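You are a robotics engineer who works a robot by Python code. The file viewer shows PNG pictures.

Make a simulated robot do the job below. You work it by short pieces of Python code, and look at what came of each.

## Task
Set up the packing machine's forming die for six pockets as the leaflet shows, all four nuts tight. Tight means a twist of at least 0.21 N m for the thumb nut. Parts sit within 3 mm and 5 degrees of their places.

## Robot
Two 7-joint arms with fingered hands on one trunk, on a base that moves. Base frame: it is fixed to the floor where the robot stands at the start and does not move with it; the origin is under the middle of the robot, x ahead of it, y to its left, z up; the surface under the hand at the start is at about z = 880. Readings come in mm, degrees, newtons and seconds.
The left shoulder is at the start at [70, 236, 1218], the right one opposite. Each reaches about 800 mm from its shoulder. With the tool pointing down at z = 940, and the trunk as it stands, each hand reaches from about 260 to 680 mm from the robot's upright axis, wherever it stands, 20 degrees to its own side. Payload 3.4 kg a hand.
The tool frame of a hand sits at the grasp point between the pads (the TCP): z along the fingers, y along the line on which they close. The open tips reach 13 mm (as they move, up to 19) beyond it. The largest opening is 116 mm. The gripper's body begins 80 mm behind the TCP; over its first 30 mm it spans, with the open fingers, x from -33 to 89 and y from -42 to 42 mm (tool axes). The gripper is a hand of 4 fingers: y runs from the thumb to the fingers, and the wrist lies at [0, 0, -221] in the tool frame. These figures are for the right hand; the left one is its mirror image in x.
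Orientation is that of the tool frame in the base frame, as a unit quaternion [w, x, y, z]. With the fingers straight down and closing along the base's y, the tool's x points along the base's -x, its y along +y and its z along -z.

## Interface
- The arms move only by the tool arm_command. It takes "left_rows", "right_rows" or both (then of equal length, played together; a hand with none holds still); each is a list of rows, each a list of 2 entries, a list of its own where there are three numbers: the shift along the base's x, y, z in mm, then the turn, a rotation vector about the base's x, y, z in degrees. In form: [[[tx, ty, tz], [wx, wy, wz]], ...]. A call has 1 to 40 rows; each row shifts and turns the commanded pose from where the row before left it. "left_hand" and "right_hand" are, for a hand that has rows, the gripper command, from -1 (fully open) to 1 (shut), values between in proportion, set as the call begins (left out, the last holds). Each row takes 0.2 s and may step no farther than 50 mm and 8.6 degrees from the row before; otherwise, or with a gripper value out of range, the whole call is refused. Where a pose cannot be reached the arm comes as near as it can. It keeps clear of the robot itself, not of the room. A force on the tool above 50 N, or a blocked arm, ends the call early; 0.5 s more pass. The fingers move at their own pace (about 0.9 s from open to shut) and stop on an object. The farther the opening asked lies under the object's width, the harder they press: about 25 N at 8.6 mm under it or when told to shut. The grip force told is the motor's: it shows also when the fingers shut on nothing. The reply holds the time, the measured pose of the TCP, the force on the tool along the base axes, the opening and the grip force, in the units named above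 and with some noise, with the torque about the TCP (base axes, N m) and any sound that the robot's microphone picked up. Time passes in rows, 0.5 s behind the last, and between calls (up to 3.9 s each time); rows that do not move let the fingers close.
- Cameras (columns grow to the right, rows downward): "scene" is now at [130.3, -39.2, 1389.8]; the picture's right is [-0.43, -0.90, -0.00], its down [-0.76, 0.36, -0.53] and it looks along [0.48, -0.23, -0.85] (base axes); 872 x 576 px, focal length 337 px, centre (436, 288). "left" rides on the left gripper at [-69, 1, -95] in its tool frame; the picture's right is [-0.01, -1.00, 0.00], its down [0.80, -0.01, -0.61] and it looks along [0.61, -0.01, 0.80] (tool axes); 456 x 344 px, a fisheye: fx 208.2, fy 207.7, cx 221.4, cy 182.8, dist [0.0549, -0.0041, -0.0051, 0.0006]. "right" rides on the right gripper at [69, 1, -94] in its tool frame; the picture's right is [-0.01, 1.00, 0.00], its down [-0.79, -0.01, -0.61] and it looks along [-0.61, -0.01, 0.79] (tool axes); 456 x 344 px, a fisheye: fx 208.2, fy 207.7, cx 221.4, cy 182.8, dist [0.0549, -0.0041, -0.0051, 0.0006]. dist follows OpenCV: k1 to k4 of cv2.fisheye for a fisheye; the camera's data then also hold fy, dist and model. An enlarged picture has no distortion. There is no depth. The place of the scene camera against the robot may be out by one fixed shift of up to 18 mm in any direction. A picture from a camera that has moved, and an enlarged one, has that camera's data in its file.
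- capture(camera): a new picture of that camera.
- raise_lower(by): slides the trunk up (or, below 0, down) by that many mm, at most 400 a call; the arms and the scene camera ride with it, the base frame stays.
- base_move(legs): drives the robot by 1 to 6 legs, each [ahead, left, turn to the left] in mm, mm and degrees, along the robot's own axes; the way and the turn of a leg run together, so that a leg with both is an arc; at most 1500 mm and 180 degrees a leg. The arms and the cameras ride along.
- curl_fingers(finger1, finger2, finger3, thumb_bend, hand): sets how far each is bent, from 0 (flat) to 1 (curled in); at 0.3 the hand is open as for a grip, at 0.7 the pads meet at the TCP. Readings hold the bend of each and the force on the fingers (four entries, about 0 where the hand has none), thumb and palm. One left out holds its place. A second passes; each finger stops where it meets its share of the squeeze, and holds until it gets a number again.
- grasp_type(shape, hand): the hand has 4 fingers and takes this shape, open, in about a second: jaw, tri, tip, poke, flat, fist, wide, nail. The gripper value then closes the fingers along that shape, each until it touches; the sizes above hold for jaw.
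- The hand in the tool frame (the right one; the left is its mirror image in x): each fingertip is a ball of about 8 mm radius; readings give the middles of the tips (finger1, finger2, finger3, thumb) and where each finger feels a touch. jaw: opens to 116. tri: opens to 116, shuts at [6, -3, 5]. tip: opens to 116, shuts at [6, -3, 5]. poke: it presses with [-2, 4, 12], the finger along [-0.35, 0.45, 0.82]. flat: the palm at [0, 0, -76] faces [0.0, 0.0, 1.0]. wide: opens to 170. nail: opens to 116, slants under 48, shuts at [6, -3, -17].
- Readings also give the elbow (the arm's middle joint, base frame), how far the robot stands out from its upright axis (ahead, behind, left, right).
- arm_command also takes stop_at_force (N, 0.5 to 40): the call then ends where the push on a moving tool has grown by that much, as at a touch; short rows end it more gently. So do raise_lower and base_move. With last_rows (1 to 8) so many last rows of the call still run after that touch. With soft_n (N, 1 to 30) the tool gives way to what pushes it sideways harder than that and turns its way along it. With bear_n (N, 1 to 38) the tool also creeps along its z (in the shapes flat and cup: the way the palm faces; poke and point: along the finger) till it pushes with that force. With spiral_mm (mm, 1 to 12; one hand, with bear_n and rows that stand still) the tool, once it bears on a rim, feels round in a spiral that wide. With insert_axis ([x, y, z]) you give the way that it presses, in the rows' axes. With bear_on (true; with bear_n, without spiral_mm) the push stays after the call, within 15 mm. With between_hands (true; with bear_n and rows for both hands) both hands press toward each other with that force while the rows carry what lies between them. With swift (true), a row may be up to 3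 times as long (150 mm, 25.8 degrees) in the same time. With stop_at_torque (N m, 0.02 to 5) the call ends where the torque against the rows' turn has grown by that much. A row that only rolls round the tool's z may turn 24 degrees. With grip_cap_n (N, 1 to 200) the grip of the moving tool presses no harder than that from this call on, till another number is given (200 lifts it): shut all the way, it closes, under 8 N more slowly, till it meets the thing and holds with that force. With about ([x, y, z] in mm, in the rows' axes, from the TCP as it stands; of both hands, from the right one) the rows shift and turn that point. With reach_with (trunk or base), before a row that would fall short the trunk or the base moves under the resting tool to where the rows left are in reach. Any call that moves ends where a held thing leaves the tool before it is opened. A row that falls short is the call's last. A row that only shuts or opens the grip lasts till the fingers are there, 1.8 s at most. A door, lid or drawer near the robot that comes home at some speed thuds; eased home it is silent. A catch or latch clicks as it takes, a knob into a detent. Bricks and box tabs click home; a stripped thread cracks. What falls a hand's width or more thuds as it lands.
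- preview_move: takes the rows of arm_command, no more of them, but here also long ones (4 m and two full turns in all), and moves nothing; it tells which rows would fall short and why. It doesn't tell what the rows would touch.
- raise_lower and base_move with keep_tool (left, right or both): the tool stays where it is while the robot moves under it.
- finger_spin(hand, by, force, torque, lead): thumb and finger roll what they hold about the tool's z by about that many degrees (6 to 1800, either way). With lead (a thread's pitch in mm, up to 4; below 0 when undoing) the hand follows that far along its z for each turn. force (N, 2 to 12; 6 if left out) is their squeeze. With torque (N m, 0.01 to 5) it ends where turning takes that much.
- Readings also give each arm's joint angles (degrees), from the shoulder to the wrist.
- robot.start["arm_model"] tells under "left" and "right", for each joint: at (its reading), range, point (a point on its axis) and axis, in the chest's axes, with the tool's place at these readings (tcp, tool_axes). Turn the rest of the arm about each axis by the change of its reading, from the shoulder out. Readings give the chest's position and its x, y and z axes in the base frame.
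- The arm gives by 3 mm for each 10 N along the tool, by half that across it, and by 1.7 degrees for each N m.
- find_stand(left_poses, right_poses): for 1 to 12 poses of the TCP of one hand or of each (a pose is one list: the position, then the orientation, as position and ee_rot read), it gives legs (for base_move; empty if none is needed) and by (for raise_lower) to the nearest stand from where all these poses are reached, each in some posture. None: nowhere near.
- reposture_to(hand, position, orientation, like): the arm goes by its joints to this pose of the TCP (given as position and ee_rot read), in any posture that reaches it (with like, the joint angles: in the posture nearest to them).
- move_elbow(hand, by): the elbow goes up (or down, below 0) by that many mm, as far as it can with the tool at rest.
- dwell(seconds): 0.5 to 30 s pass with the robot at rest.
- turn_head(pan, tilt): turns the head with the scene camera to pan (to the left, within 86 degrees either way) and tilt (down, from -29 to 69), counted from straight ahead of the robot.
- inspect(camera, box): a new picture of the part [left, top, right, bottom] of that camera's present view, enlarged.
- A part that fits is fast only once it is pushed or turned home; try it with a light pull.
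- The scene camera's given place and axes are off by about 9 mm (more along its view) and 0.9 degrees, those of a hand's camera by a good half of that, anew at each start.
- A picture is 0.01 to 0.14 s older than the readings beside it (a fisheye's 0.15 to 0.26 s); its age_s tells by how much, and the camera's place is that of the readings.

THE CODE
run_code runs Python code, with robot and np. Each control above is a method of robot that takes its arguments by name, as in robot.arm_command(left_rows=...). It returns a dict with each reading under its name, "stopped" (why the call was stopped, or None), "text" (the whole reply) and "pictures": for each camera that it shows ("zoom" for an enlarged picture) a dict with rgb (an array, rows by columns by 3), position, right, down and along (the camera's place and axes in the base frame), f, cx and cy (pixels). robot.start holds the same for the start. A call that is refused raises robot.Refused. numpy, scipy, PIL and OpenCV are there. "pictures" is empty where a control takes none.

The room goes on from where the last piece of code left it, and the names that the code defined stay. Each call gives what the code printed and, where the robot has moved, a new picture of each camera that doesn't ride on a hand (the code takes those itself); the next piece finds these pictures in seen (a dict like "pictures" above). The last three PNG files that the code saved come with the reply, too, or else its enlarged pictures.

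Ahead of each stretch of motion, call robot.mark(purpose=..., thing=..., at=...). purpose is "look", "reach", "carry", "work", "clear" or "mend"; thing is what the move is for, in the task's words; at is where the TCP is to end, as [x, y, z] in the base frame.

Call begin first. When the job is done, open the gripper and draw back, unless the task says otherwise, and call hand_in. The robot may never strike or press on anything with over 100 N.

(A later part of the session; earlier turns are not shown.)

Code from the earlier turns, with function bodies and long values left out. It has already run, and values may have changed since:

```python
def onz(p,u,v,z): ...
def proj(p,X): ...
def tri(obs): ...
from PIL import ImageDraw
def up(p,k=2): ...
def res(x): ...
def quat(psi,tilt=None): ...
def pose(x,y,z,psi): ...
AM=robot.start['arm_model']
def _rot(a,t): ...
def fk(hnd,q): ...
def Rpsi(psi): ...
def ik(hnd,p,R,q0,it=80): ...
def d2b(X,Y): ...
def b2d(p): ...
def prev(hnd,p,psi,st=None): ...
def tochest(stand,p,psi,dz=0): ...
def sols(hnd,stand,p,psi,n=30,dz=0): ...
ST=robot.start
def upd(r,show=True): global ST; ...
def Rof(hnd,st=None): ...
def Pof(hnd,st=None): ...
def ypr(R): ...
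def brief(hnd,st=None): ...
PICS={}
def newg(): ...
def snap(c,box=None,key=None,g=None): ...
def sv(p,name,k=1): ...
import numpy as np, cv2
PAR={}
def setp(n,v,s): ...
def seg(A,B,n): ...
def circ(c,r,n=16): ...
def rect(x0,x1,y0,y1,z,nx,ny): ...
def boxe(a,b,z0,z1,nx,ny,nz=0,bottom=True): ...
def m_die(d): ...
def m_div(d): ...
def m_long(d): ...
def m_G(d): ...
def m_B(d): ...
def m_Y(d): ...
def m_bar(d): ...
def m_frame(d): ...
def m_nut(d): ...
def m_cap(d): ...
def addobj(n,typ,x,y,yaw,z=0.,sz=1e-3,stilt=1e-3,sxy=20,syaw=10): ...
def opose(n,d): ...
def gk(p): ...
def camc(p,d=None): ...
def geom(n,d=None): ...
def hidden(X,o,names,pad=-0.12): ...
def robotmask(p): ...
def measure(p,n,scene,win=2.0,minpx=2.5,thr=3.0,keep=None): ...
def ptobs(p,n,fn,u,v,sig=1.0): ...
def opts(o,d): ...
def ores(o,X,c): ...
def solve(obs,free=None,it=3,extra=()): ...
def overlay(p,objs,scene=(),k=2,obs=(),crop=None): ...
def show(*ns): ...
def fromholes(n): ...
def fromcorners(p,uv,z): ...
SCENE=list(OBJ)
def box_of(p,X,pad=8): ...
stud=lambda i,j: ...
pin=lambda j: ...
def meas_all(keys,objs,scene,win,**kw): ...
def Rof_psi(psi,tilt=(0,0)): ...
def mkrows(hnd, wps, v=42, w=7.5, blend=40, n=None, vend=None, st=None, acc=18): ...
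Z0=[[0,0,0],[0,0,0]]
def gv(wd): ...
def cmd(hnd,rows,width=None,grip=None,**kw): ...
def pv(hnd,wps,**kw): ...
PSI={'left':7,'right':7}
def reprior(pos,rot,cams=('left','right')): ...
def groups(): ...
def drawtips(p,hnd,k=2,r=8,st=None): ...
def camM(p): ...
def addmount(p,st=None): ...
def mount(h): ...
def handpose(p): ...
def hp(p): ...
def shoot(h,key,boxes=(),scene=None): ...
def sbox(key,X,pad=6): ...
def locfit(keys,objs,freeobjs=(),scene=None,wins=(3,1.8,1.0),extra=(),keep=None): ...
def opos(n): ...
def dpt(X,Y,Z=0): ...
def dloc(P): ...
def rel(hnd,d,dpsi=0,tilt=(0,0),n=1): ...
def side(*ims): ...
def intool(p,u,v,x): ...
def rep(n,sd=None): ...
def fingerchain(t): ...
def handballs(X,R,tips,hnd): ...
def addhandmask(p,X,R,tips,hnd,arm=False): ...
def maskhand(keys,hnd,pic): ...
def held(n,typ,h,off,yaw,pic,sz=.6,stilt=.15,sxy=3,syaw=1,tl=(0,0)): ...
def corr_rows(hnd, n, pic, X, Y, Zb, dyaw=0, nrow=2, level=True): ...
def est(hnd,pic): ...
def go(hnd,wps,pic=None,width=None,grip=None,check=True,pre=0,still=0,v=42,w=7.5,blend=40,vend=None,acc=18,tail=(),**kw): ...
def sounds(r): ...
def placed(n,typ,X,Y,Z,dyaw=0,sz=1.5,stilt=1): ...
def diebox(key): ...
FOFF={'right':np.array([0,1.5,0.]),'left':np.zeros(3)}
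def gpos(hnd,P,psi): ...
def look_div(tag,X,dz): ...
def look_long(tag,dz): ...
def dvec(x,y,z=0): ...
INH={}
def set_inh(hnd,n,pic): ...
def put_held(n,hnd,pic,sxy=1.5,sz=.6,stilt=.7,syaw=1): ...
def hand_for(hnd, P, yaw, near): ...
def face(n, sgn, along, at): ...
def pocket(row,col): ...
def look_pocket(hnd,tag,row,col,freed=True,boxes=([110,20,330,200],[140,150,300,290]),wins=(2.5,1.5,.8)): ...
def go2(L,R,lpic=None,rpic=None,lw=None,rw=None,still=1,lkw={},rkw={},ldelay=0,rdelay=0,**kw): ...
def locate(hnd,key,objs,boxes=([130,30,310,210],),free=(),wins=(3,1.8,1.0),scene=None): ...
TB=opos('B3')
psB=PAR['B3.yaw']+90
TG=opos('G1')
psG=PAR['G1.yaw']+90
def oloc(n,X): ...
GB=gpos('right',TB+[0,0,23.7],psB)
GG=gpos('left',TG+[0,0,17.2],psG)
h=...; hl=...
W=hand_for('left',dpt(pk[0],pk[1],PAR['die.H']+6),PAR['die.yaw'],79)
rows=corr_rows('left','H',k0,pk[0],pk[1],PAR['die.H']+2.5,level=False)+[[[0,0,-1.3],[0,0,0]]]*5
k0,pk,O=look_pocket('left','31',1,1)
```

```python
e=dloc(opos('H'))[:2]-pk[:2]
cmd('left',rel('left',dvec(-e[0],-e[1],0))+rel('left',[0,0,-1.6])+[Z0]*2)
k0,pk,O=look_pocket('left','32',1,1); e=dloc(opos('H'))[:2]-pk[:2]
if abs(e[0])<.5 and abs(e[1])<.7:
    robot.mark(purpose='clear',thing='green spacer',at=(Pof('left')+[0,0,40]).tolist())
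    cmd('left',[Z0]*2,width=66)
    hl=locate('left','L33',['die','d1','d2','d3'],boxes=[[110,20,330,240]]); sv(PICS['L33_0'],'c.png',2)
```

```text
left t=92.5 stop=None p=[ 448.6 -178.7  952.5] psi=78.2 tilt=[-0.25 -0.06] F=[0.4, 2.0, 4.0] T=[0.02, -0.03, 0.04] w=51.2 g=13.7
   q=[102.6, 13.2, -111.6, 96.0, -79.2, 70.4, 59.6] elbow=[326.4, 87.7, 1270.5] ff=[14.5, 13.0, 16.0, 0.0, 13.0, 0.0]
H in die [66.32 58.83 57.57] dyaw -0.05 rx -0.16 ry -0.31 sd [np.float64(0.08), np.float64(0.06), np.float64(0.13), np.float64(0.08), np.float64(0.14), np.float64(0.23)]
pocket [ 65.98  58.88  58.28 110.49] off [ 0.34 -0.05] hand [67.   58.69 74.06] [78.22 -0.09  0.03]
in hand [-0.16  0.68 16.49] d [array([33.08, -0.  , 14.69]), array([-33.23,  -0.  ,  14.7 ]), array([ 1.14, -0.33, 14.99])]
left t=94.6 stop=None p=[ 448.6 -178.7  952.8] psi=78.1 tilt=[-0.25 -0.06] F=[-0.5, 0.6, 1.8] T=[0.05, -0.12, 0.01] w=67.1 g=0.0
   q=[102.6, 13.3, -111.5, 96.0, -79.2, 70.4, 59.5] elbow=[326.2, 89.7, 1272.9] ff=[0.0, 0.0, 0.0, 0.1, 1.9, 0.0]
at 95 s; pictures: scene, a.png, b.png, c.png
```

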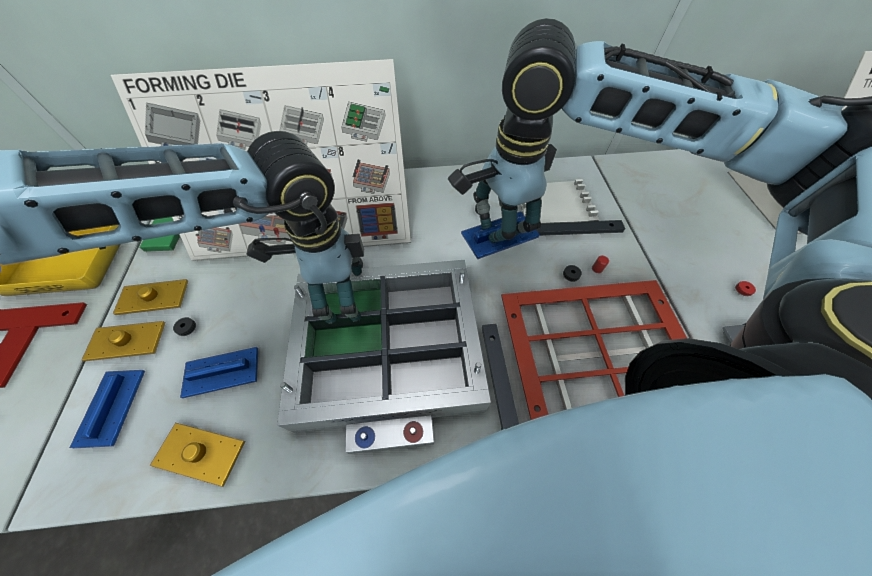

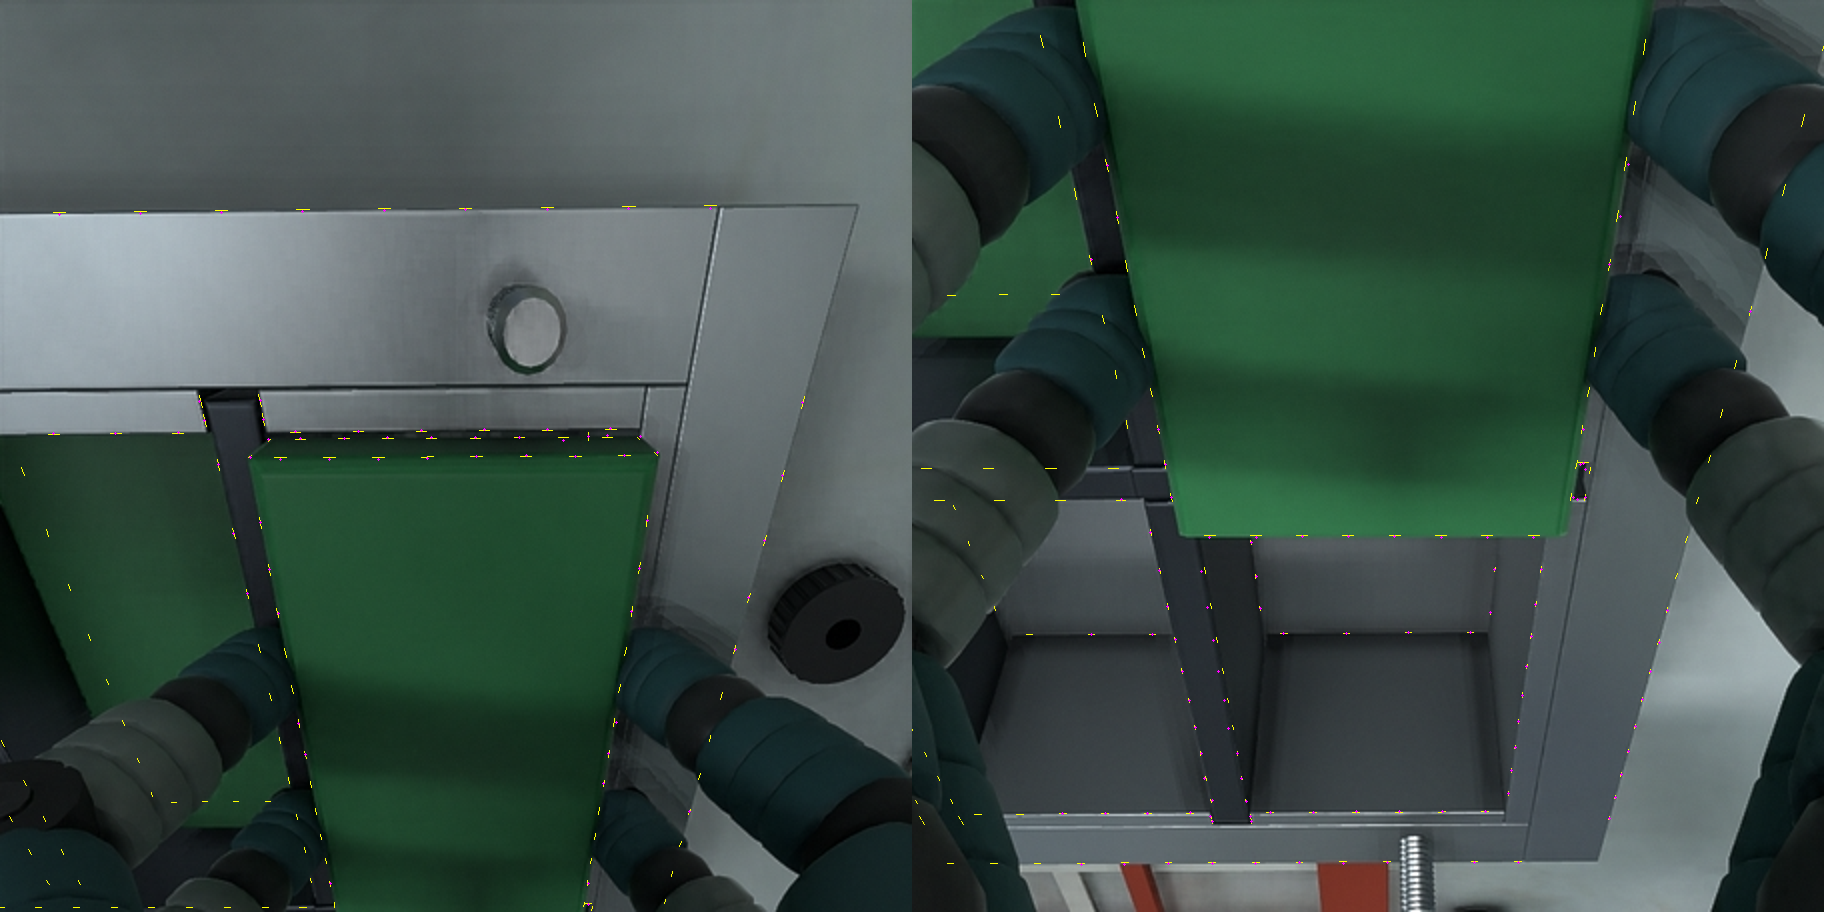

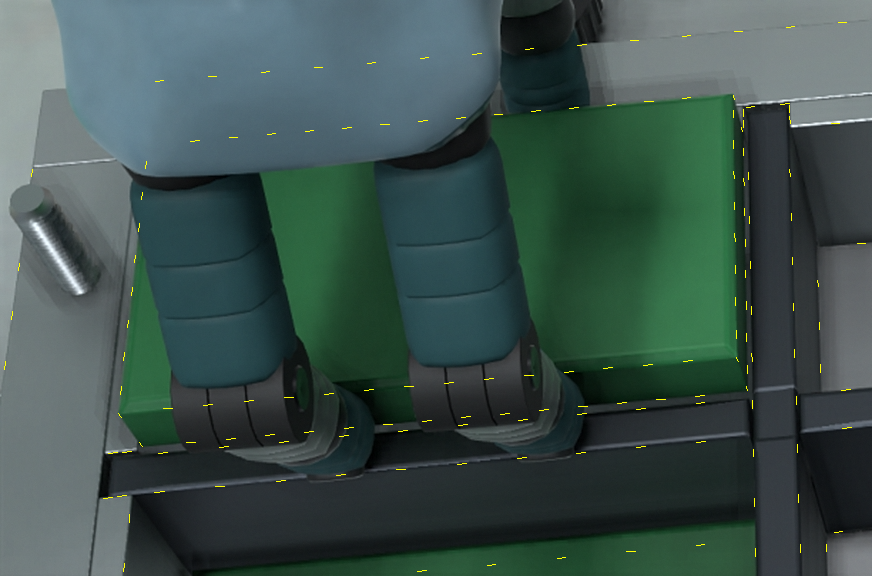

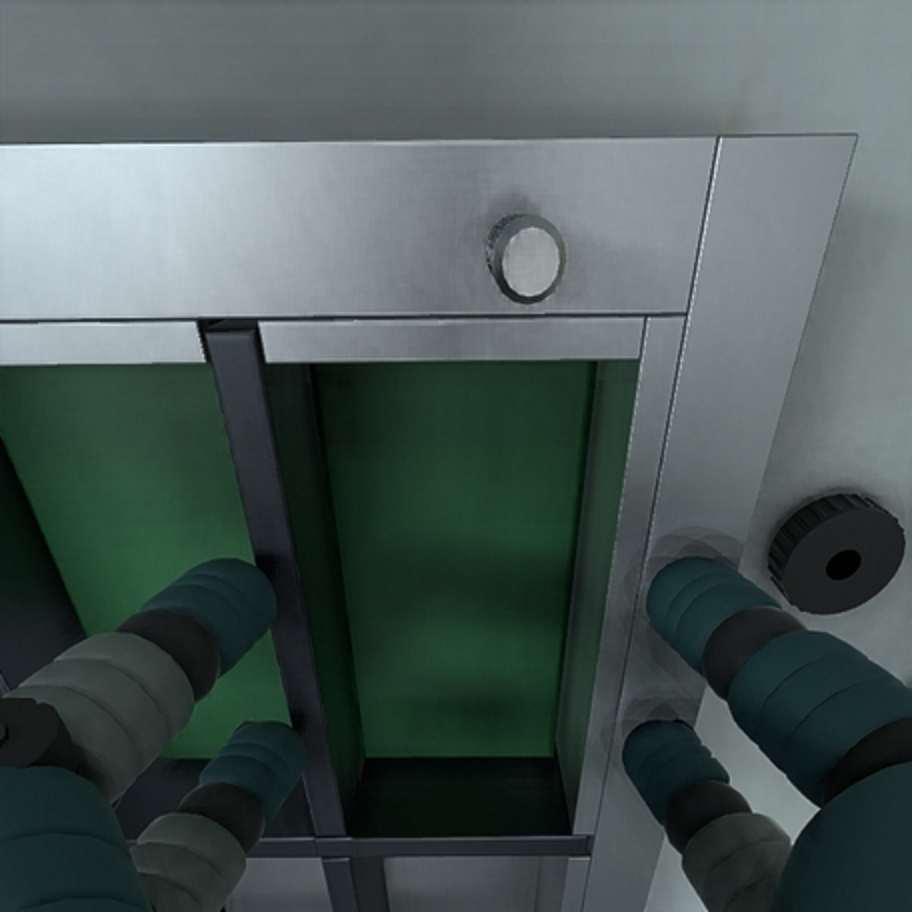

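```python
placed('g_back','G',66.1,59,14.3)
def basepose():
    c=np.array(ST['chest position']); a=np.array(ST['chest axes']); hd=np.degrees(np.arctan2(a[0][1],a[0][0])); xy=np.array(ST['robot x, y, heading'][:2]); return np.r_[xy,hd]
def R2(a): a=np.radians(a); return np.array([[np.cos(a),-np.sin(a)],[np.sin(a),np.cos(a)]])
def leg_to(S):
    B=basepose(); dt=S[2]-B[2]; v=R2(-B[2]-dt/2)@(np.array(S[:2])-B[:2]); k=1 if abs(dt)<.01 else np.radians(dt/2)/np.sin(np.radians(dt/2)); return [float(v[0]*k),float(v[1]*k),float(dt)]
def before(S,P,psi):
    B=basepose(); r=R2(-S[2])@(np.array(P[:2])-S[:2]); return (*(B[:2]+R2(B[2])@r),P[2],psi-S[2]+B[2])
S3=np.r_[dpt(-325,30)[:2],PAR['die.yaw']-10]; TG=opos('G2'); psG=PAR['G2.yaw']+270; print(S3,leg_to(S3),TG,dloc(TG),psG)
hov=TG+dvec(-15,25,125); Wb=before(S3,hov,psG); print(Wb)
print([ (round(m),q) for m,q,e in sols('left',S3,TG+[0,0,16],psG,20) if q[2]<0 and q[5]>0][:3],[ (round(m),q) for m,q,e in sols('left',S3,hov,psG,20) if q[2]<0 and q[5]>0][:2])
print(fingerchain([19,41,5]))
robot.mark(purpose='reach',thing='third green spacer',at=(TG+[0,0,16]).tolist())
go('left',[(hl[0],hl[1],1005,hl[3]),Wb],pic='L33',blend=40,width=68)
r=upd(robot.base_move(legs=[leg_to(S3)])); PSI['left']=psG; PSI['right']=ypr(Rof('right'))[0]; brief('left'); brief('right'); sounds(r); print(basepose())
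```

```text
[  59.05 -129.16  -21.34] [22.093965735627478, 105.61013159359173, -28.564419811413547] [751.29 148.9  878.42] [299.02 438.78   0.  ] 165.6106917639549
(np.float64(477.7974379742314), np.float64(364.4407611763375), np.float64(1003.4245121262508), np.float64(194.17511157536845))
[] [(21, array([ 83.18,  61.3 , -76.75,  54.33, -97.02,  94.07,  89.36])), (10, array([ 115.33,   56.13, -136.79,   54.31,  -63.71,   78.66,   86.73]))]
(array([ 19. ,  27.5, -78. ]), array([ 19.  ,  51.77, -44.34]), array([19., 41.,  5.]))
left t=99.7 stop=None p=[ 478.   366.9 1002.8] psi=-165.6 tilt=[-0.14  0.21] F=[0.1, -0.3, -0.7] T=[0.0, 0.0, 0.0] w=67.1 g=0.1
   q=[108.2, 59.6, -121.8, 54.9, -73.2, 82.5, 88.8] elbow=[193.3, 263.5, 1256.7] ff=[0.1, 0.0, 0.0, 0.0, 0.0, 0.1]
left t=101.7 stop=None p=[ 739.2  180.3 1002.5] psi=165.6 tilt=[0.01 0.11] F=[-0.4, 0.4, -0.6] T=[-0.01, 0.0, 0.0] w=67.1 g=0.0
   q=[108.3, 59.7, -121.8, 55.1, -73.3, 82.6, 88.8] elbow=[435.3, 223.2, 1256.9] ff=[0.0, 0.1, 0.1, 0.0, 0.0, 0.0]
right t=101.7 stop=None p=[ 334.8 -510.  1010.6] psi=-111.6 tilt=[ 0.29 -0.22] F=[-0.9, -0.7, -1.1] T=[0.01, 0.0, 0.02] w=7.8 g=14.0
   q=[72.5, 69.4, -68.4, 123.3, 87.8, -97.3, 52.8] elbow=[56.5, -640.5, 1194.4] ff=[12.5, 12.2, 12.3, 0.1, 12.5, 0.1]
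[  63.3  -124.5   -21.43]
at 102 s; pictures: scene
```

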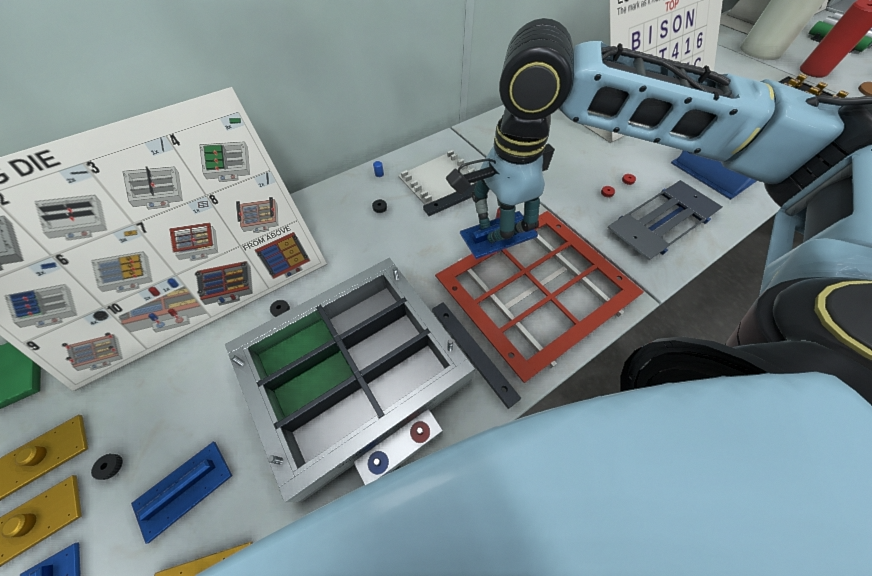

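```python
hl=locate('left','L34',['G2','Y1','Y2','nutL','die'],boxes=[[130,30,310,210],[20,40,220,240]],wins=(4,2.5,1.2)); print(hl,Pof('left'),dloc(hl[:3]))
im=overlay(PICS['L34'],SCENE); d=ImageDraw.Draw(im); c=camc(PICS['L34'])
E=np.array([dpt(222+144*t,373,263*t) for t in np.linspace(0,1,20)]); d.line([tuple(q) for q in proj(c,E)*2],fill=(255,0,0))
side(im,up(PICS['L34_1'])).save('a.png')
G=gpos('left',TG+[0,0,16.8],psG); pv('left',[(*G,psG)])
```

```text
[ 740.56  180.58 1002.09  165.42    0.12    0.21] [ 739.2  180.3 1002.5] [282.28 467.73 123.66]
every row is in reach
at 102 s; pictures: scene, a.png
```

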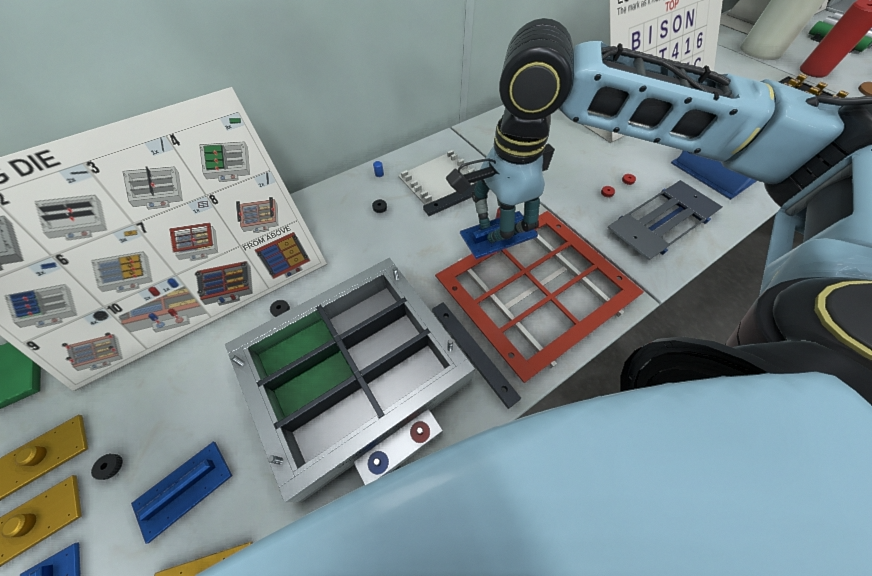

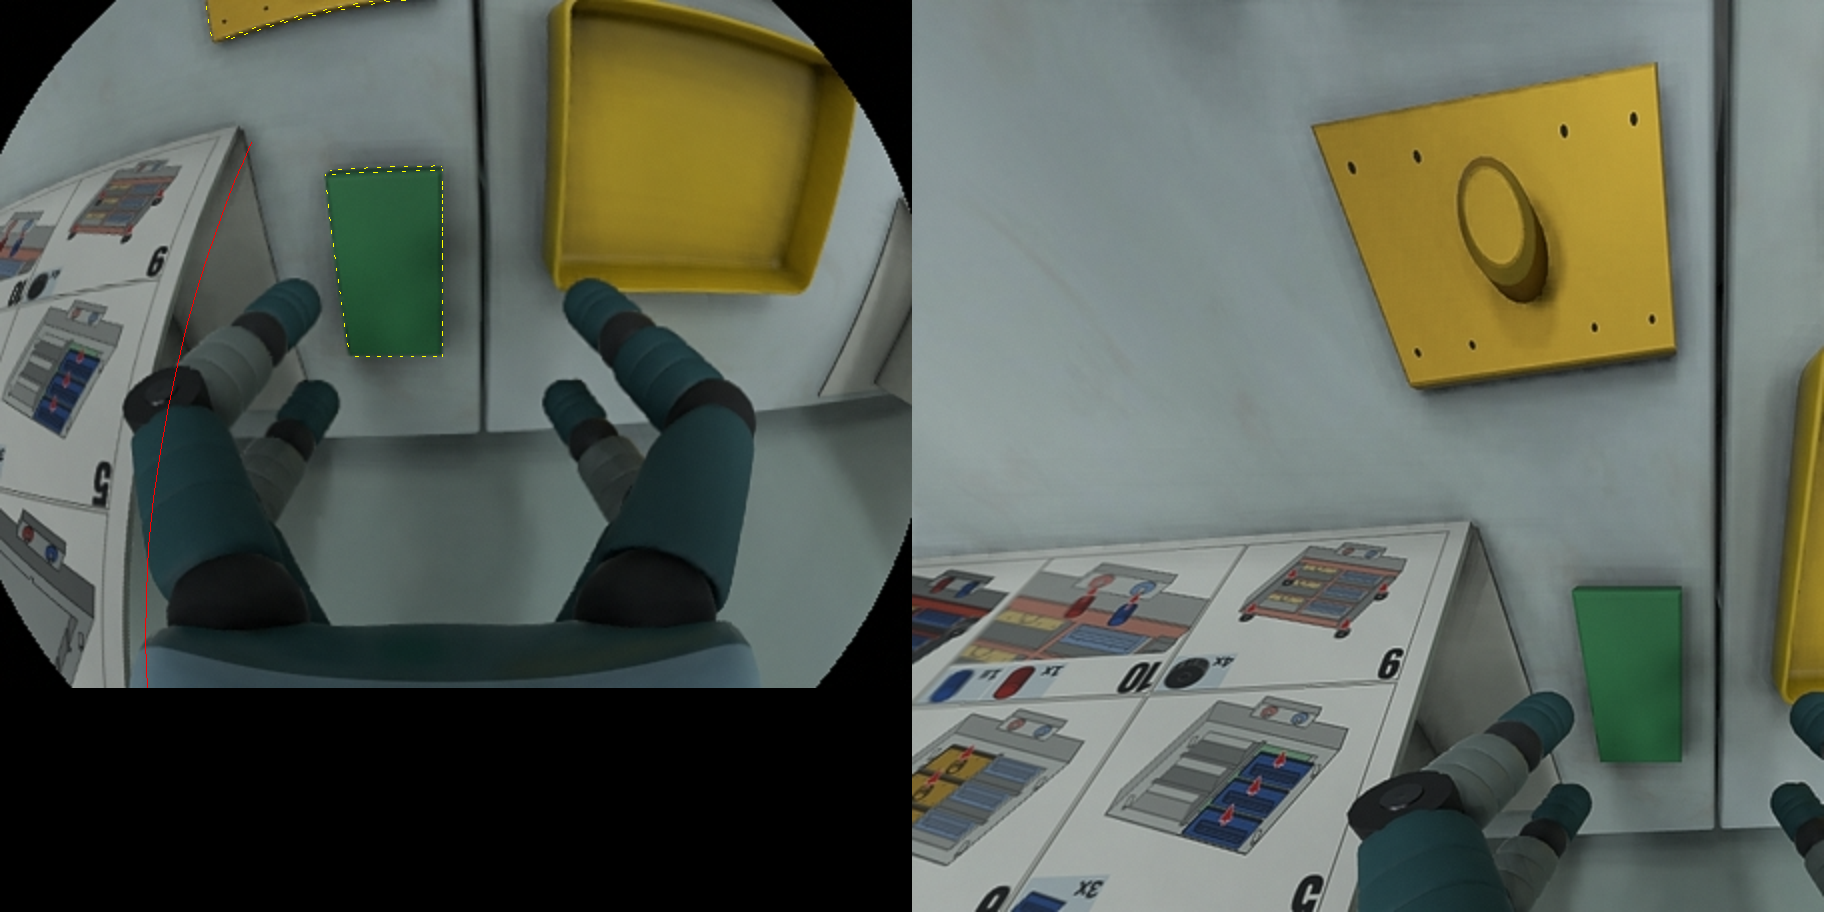

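```python
for a,b in [((200,57),(108,73)),((268,238),(191,259))]:
    X,e=tri([(camc(PICS['S0']),*a),(camc(PICS['S1']),*b)]); print('leaflet',dloc(X))
X=onz(c,238/2,127/2,PAR['table']+2); print(dloc(X)); Ye=dloc(X)[1]
print('tray',dloc(onz(c,548/2,200/2,PAR['table']+25)))
assert dloc(TG)[1]-64-Ye>4
go('left',[(*(G+dvec(0,14,55)),psG),(*(G+dvec(0,2,20)),psG)],pic='L34',v=20,acc=10,vend=6,blend=15,still=1)
hl=locate('left','L35',['G2','Y1'],boxes=[[130,30,310,210]]); print(Rof_psi(psG).inv().apply(hl[:3]-TG),hl[3:]); overlay(PICS['L35'],SCENE).save('a.png')
```

```text
leaflet [359.66 367.47 264.58]
leaflet [217.13 370.96  -0.54]
[212.5  368.15   2.  ]
tray [259.28 518.44  25.  ]
left t=103.6 stop=None p=[751.8 151.9 914.4] psi=165.7 tilt=[0.14 0.21] F=[0.8, 0.0, -1.2] T=[-0.02, -0.01, -0.02] w=67.1 g=0.0
   q=[94.3, 52.6, -120.1, 48.0, -69.5, 72.5, 88.6] elbow=[458.6, 195.1, 1220.1] ff=[0.0, 0.0, 0.0, 0.0, 0.0, 0.1]
[ -1.23  -3.47 -38.1 ] [165.69   0.15   0.3 ]
at 104 s; pictures: scene, a.png
```

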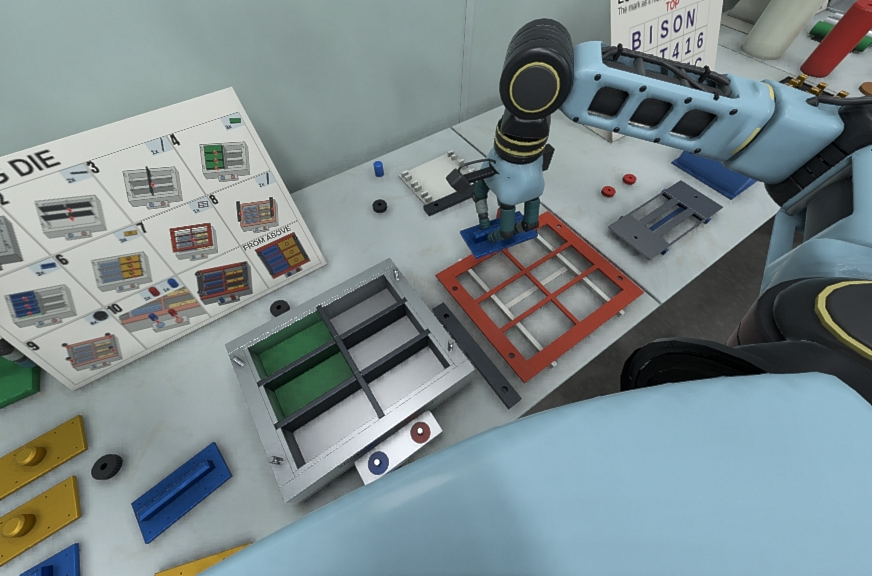

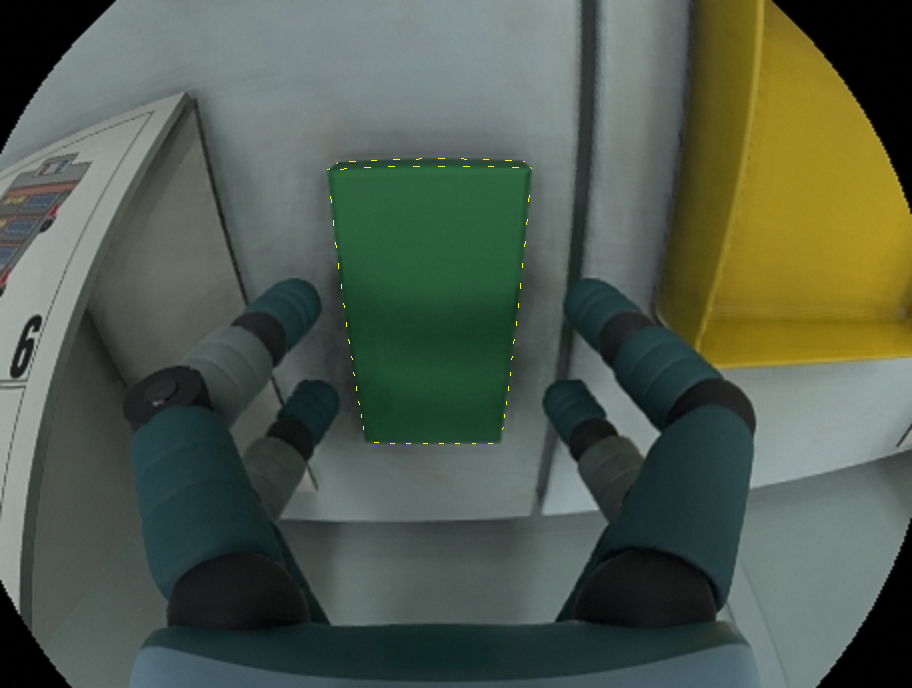

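```python
go('left',[(*G,psG)],pic='L35',v=8,acc=7,vend=4,still=1)
hl=locate('left','L36',['G2','Y1']); e=Rof_psi(psG).inv().apply(hl[:3]-TG); print(e,hl[3:])
if abs(-e[2]-16.6)<1.2:
    cmd('left',[Z0],grip=1,grip_cap_n=14)
    hl=locate('left','L37',['G2','Y1']); set_inh('left','G2','L37'); print(INH['left'][2],ST['left_touch']); overlay(PICS['L37'],SCENE).save('a.png')
def best(hnd,S,P,psi,dz):
    pc,Rc=tochest(S,P,psi,dz); m=AM[hnd]; b=-9; qq=None
    for j1,j3 in ((70,-80),(85,-100),(100,-115)):
        for j7 in (-90,0,90):
            q0=[j1,40,j3,90,-85,80,j7] if hnd=='left' else [j1,40,j3,90,85,-85,j7]
            q,e,pts=ik(hnd,pc,Rc,q0,60)
            if e<1:
                mg=np.min(np.minimum(q-m['_r'][:,0],m['_r'][:,1]-q)); mg=min(mg,q[3]-38)
                if mg>b: b,qq=mg,q
    return round(b)
DYW=PAR['die.yaw']
TL={'B1':(opos('B1')+[0,0,24],166),'B2':(opos('B2')+[0,0,24],87),'Y1':(opos('Y1')+[0,0,22],-9),'Y2':(opos('Y2')+[0,0,22],-10),'Y3':(opos('Y3')+[0,0,22],-30),'Y3up':(opos('Y3')+[0,30,110],-30),'pkRb':(dpt(66,-59,40),-11),'pkRf':(dpt(-66,-59,40),-11),'pkLf':(dpt(-66,59,70),79),'nutB':(opos('nutB')+[0,0,15],79),'sLb':(dpt(75,128,100),79),'sLf':(dpt(-75,128,100),79)}
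TR={'pkLf':(dpt(-66,59,55),-101),'F':(opos('F')+[0,0,20],-101),'Fup':(opos('F')+[0,0,100],-101),'barA':(opos('barA')+[0,0,15],-11),'barAup':(opos('barA')+[0,0,100],-11),'barB':(opos('barB')+[0,0,15],-104),'barL':(dpt(0,128,90),-11),'nutR':(opos('nutR')+[0,0,15],-101),'sRf':(dpt(-75,-128,100),-101),'sRb':(dpt(75,-128,100),-101)}
for X,Y,hd,dz in [(-400,-20,0,40),(-390,-30,3,60),(-400,-40,5,40),(-380,-50,5,80)]:
    S=np.r_[dpt(X,Y)[:2],DYW+hd]; print(X,Y,hd,dz,{k:best('left',S,*v,dz) for k,v in TL.items()},{k:best('right',S,*v,dz) for k,v in TR.items()})
```

```text
left t=104.8 stop=None p=[752.5 149.2 895. ] psi=165.6 tilt=[-0.23  0.03] F=[-0.1, -0.2, 0.0] T=[0.0, 0.0, -0.03] w=67.1 g=0.0
   q=[91.1, 51.4, -119.5, 46.2, -68.5, 70.1, 87.8] elbow=[461.5, 187.4, 1212.4] ff=[0.0, 0.0, 0.0, 0.1, 0.0, 0.0]
[ -0.01  -0.4  -18.86] [165.6   -0.26  -0.06]
-400 -20 0 40 {'B1': 30, 'B2': 24, 'Y1': 25, 'Y2': 43, 'Y3': 2, 'Y3up': -9, 'pkRb': 28, 'pkRf': 33, 'pkLf': 19, 'nutB': 16, 'sLb': 36, 'sLf': 9} {'pkLf': 27, 'F': 19, 'Fup': 13, 'barA': 14, 'barAup': 7, 'barB': -8, 'barL': 11, 'nutR': 45, 'sRf': 12, 'sRb': 40}
-390 -30 3 60 {'B1': 33, 'B2': 27, 'Y1': 20, 'Y2': 45, 'Y3': 5, 'Y3up': -9, 'pkRb': 26, 'pkRf': 32, 'pkLf': 20, 'nutB': 13, 'sLb': 38, 'sLf': 10} {'pkLf': 28, 'F': 16, 'Fup': 9, 'barA': 13, 'barAup': 4, 'barB': 6, 'barL': 13, 'nutR': 47, 'sRf': 10, 'sRb': 38}
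-400 -40 5 40 {'B1': 36, 'B2': 30, 'Y1': 12, 'Y2': 41, 'Y3': 6, 'Y3up': -9, 'pkRb': 24, 'pkRf': 32, 'pkLf': 22, 'nutB': 7, 'sLb': 37, 'sLf': 12} {'pkLf': 29, 'F': 14, 'Fup': 8, 'barA': 11, 'barAup': 4, 'barB': 10, 'barL': 14, 'nutR': 45, 'sRf': 10, 'sRb': 39}
-380 -50 5 80 {'B1': 38, 'B2': 30, 'Y1': 13, 'Y2': 40, 'Y3': 9, 'Y3up': -9, 'pkRb': 27, 'pkRf': 34, 'pkLf': 20, 'nutB': 13, 'sLb': 40, 'sLf': 10} {'pkLf': 26, 'F': 14, 'Fup': 6, 'barA': 14, 'barAup': 4, 'barB': 15, 'barL': 11, 'nutR': 47, 'sRf': 10, 'sRb': 37}
at 105 s; pictures: scene, 357_zoom.png
```

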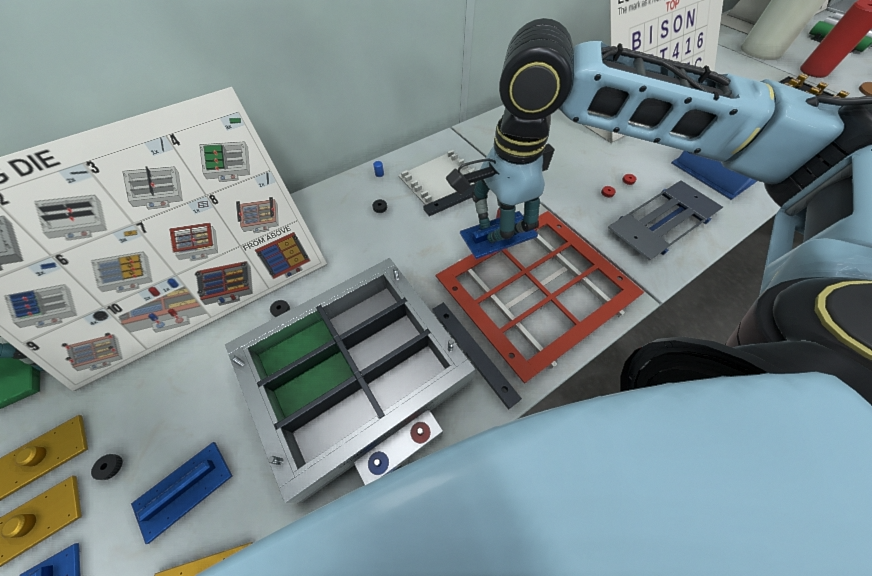

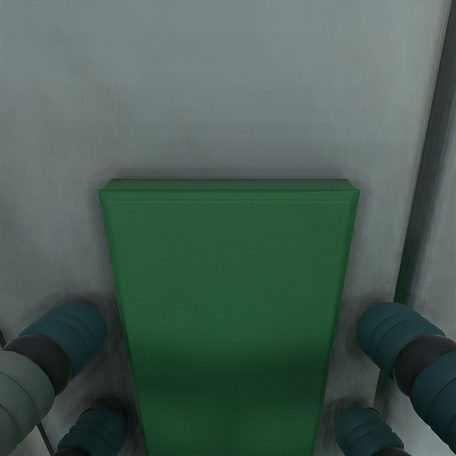

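```python
a=PICS['L28_0']['rgb'].astype(float); b=PICS['L36_0']['rgb'].astype(float)
def gw(im,row):
    g=im[row-1:row+2].mean(0); s=(g[:,1]-.5*(g[:,0]+g[:,2]))/(g.sum(1)+20); m=s>0.5*np.percentile(s[200:260],50); i=230
    l=i
    while m[l]: l-=1
    r=i
    while m[r]: r+=1
    return l,r,r-l
for row in (210,250,290,400,440): print(row,gw(a,row),gw(b,row))
side(up(PICS['L28_0']),overlay(PICS['L36_0'],['G2'])).save('a.png')
print([round(PAR[gk(PICS[k])+str(i)],2) for k in ('L28','L35','L36') for i in range(6)])
```

```text
210 (96, 357, 261) (100, 357, 257)
250 (104, 351, 247) (107, 350, 243)
290 (111, 344, 233) (115, 343, 228)
400 (131, 326, 195) (135, 324, 189)
440 (141, 319, 178) (142, 316, 174)
[np.float64(-0.79), np.float64(-0.46), np.float64(-0.58), np.float64(0.1), np.float64(0.04), np.float64(0.04), np.float64(-0.72), np.float64(0.31), np.float64(-0.64), np.float64(0.02), np.float64(-0.04), np.float64(-0.02), np.float64(-0.36), np.float64(-0.33), np.float64(-2.2), np.float64(0.03), np.float64(0.03), np.float64(-0.06)]
at 105 s; pictures: a.png
```

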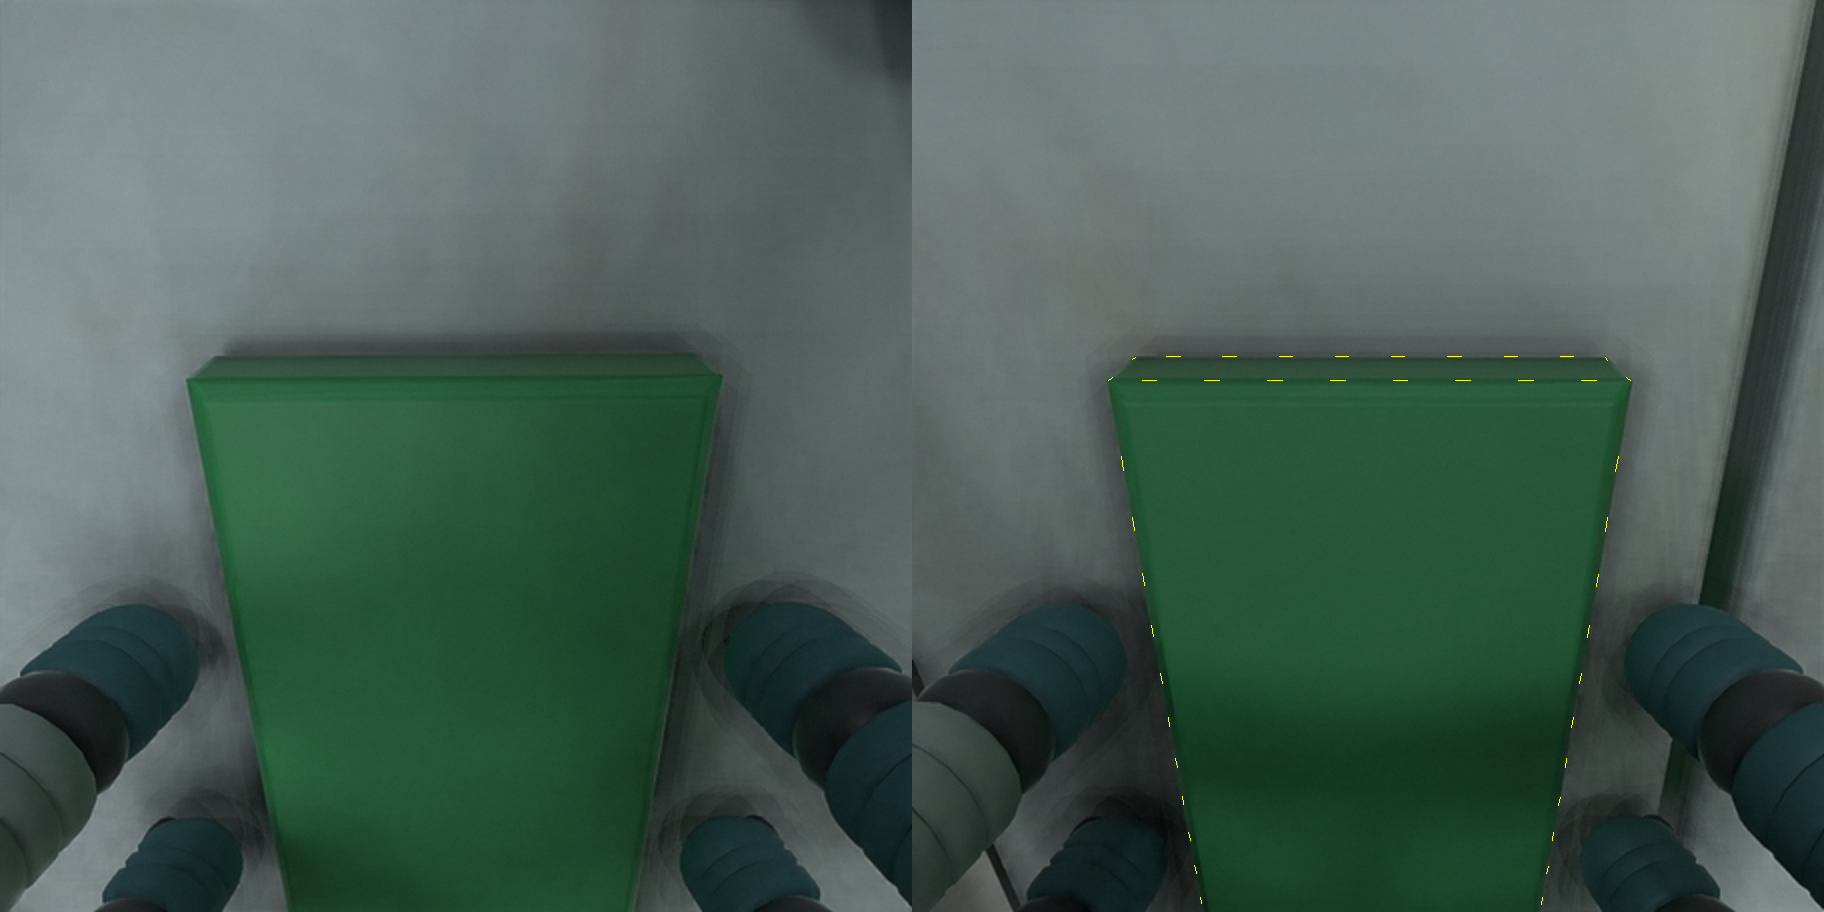

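```python
cmd('left',rel('left',Rof_psi(psG).apply([0,-.3,2.0]))+[Z0])
cmd('left',[Z0],grip=1,grip_cap_n=14)
hl=locate('left','L37',['G2','Y1']); set_inh('left','G2','L37'); print(INH['left'][2],ST['left_touch']); overlay(PICS['L37'],SCENE).save('a.png')
assert min(np.array(ST['left_finger forces'])[[0,1,2,4]])>8 and ST['left_width']>45
SCENE.remove('G2')
S4=np.r_[dpt(-390,-45)[:2],DYW+5]
W=hand_for('left',dpt(-66.2,58.9,PAR['die.H']+6),DYW,79)
robot.mark(purpose='carry',thing='green spacer',at=(W[:3]-[0,0,6]).tolist())
mid=before(S4,dpt(10,150,125),100); print(mid,dloc(mid[:3]))
go('left',[(*(hl[:3]+dvec(0,4,22)),hl[3]),(*(hl[:3]+dvec(-50,25,110)),hl[3]),(*dpt(130,400,125),hl[3]-18),(mid[0],mid[1],1003,mid[3])],pic='L37',blend=[10,40,60])
r=upd(robot.base_move(legs=[leg_to(S4)])); PSI['left']=100; PSI['right']=ypr(Rof('right'))[0]; brief('left'); brief('right'); sounds(r); print(basepose(),S4)
```

```text
left t=105.5 stop=None p=[751.7 150.9 893.2] psi=165.7 tilt=[-0.23  0.03] F=[0.1, 0.4, 0.9] T=[0.08, -0.01, -0.01] w=67.1 g=0.0
   q=[90.8, 51.4, -119.5, 46.0, -68.4, 69.8, 87.7] elbow=[461.2, 185.8, 1211.2] ff=[0.0, 0.0, 0.9, 0.0, 0.0, 0.0]
left t=106.8 stop=None p=[751.9 150.6 893.4] psi=165.7 tilt=[-0.11  0.01] F=[0.6, 0.8, 1.5] T=[0.0, -0.03, -0.01] w=51.8 g=14.0
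   q=[90.8, 51.3, -119.5, 45.9, -68.4, 69.8, 87.7] elbow=[460.2, 188.0, 1209.4] ff=[11.5, 10.5, 11.5, 0.0, 10.9, 0.0]
[ 0.27  0.33 15.08] [[-18.9, 29.0, 6.3], [19.1, 28.6, 5.1], [17.9, -29.9, 6.1], [-19.0, -28.4, 5.0]]
(np.float64(508.28770399185703), np.float64(-127.80806530399299), np.float64(1003.4245121262508), np.float64(84.92830043110374)) [115.2  119.69 125.  ]
left t=111.4 stop=None p=[ 508.3 -126.8 1001.8] psi=85.2 tilt=[-0.56  0.1 ] F=[0.0, -1.0, -1.6] T=[0.01, -0.02, -0.03] w=51.6 g=14.2
   q=[113.0, 46.8, -114.8, 116.2, -79.2, 76.0, 81.3] elbow=[458.8, 170.3, 1289.0] ff=[12.2, 12.3, 12.0, 0.0, 12.5, 0.1]
left t=113.6 stop=None p=[ 412.8  -79.2 1002.9] psi=99.7 tilt=[-0.4  -0.11] F=[0.5, -0.2, -1.2] T=[-0.04, -0.02, -0.02] w=51.4 g=13.6
   q=[113.0, 46.8, -114.8, 116.2, -79.2, 76.0, 81.3] elbow=[290.1, 196.2, 1290.4] ff=[12.0, 12.3, 11.9, 0.0, 12.4, 0.0]
right t=113.6 stop=None p=[ 340.9 -493.3 1011.5] psi=-97.1 tilt=[0.25 0.07] F=[-0.2, 0.4, -0.9] T=[-0.04, 0.0, 0.02] w=7.8 g=14.7
   q=[71.9, 69.3, -67.7, 123.3, 87.7, -97.6, 52.8] elbow=[107.7, -688.3, 1193.3] ff=[12.8, 12.3, 12.2, 0.0, 12.9, 0.0]
[ -26.2  -192.1    -6.79] [ -19.43 -189.91   -6.34]
at 114 s; pictures: scene, a.png
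```

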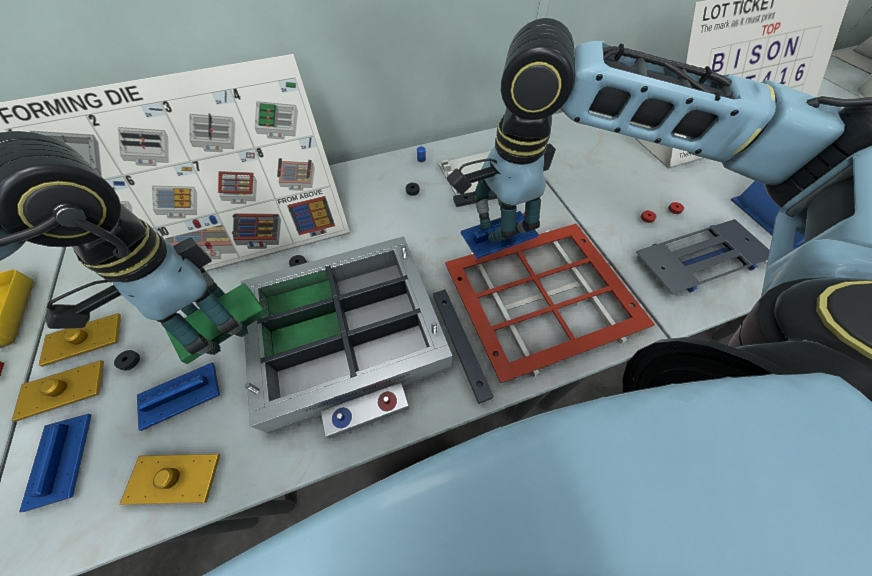

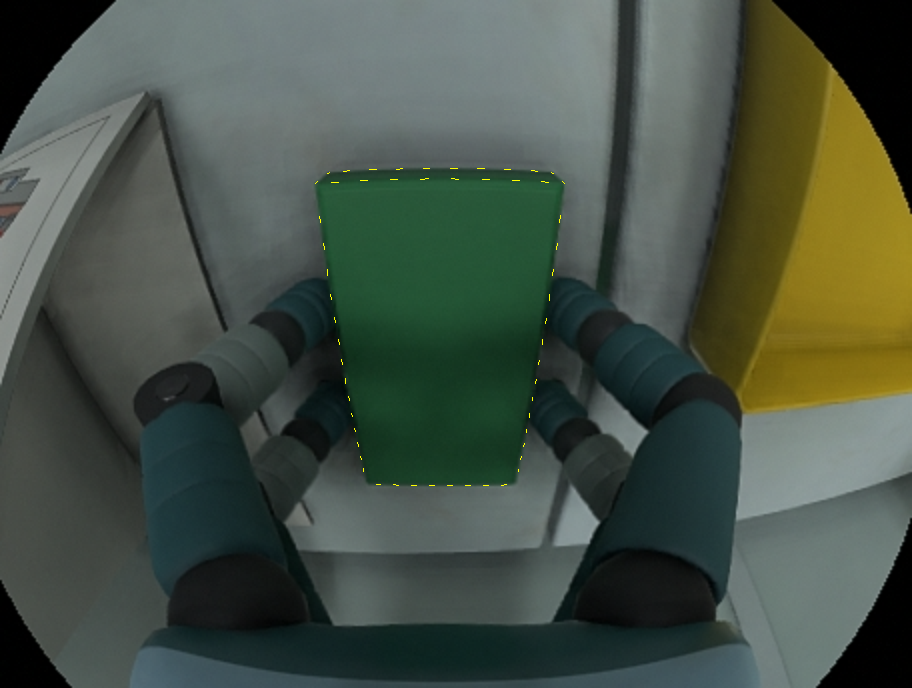

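```python
S4=basepose()
for dz in (0,40,80): print(dz,{k:best('left',S4,*v,dz) for k,v in TL.items()},{k:best('right',S4,*v,dz) for k,v in TR.items()})
p0=Pof('left')
go('left',[(W[0],W[1],992,*W[3:]),tuple(W)],blend=22,vend=8,still=2)
k0,pk,O=look_pocket('left','38',-1,1,wins=(3.5,2,1.2,.8))
```

```text
0 {'B1': 33, 'B2': 26, 'Y1': 18, 'Y2': 41, 'Y3': -9, 'Y3up': -9, 'pkRb': 28, 'pkRf': 34, 'pkLf': 18, 'nutB': 17, 'sLb': 37, 'sLf': 9} {'pkLf': 27, 'F': 10, 'Fup': 6, 'barA': 7, 'barAup': 3, 'barB': 17, 'barL': 11, 'nutR': 41, 'sRf': 9, 'sRb': 38}
40 {'B1': 36, 'B2': 29, 'Y1': 13, 'Y2': 41, 'Y3': 6, 'Y3up': -9, 'pkRb': 27, 'pkRf': 33, 'pkLf': 20, 'nutB': 12, 'sLb': 37, 'sLf': 11} {'pkLf': 26, 'F': 13, 'Fup': 7, 'barA': 11, 'barAup': 4, 'barB': 12, 'barL': 11, 'nutR': 45, 'sRf': 10, 'sRb': 40}
80 {'B1': 40, 'B2': 33, 'Y1': 6, 'Y2': 36, 'Y3': 11, 'Y3up': 2, 'pkRb': 25, 'pkRf': 34, 'pkLf': 23, 'nutB': 4, 'sLb': 40, 'sLf': 13} {'pkLf': 26, 'F': 18, 'Fup': 10, 'barA': 17, 'barAup': 7, 'barB': 4, 'barL': 10, 'nutR': 48, 'sRf': 13, 'sRb': 38}
left t=115.2 stop=None p=[ 316.9 -151.8  957.3] psi=78.7 tilt=[-0.13  0.34] F=[-0.8, 0.4, -2.1] T=[-0.03, 0.04, 0.05] w=51.4 g=14.4
   q=[107.7, 32.9, -114.7, 127.4, -86.6, 69.3, 86.1] elbow=[323.8, 135.5, 1283.5] ff=[12.1, 12.1, 11.9, 0.1, 12.4, 0.0]
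H in die [-66.92  56.59  65.35] dyaw 180.05 rx -0.02 ry -0.65 sd [np.float64(0.08), np.float64(0.07), np.float64(0.16), np.float64(0.08), np.float64(0.17), np.float64(0.28)]
pocket [-66.38  58.82  57.47 110.61] off [-0.54 -2.24] hand [-66.86  57.    80.38] [78.71  0.03  0.24]
in hand [ 0.4  -0.01 15.03] d [array([33.24, -0.  , 14.13]), array([-33.62,  -1.05,  15.23]), array([ 0.82, -0.5 , 15.16])]
at 115 s; pictures: scene, a.png, b.png
```

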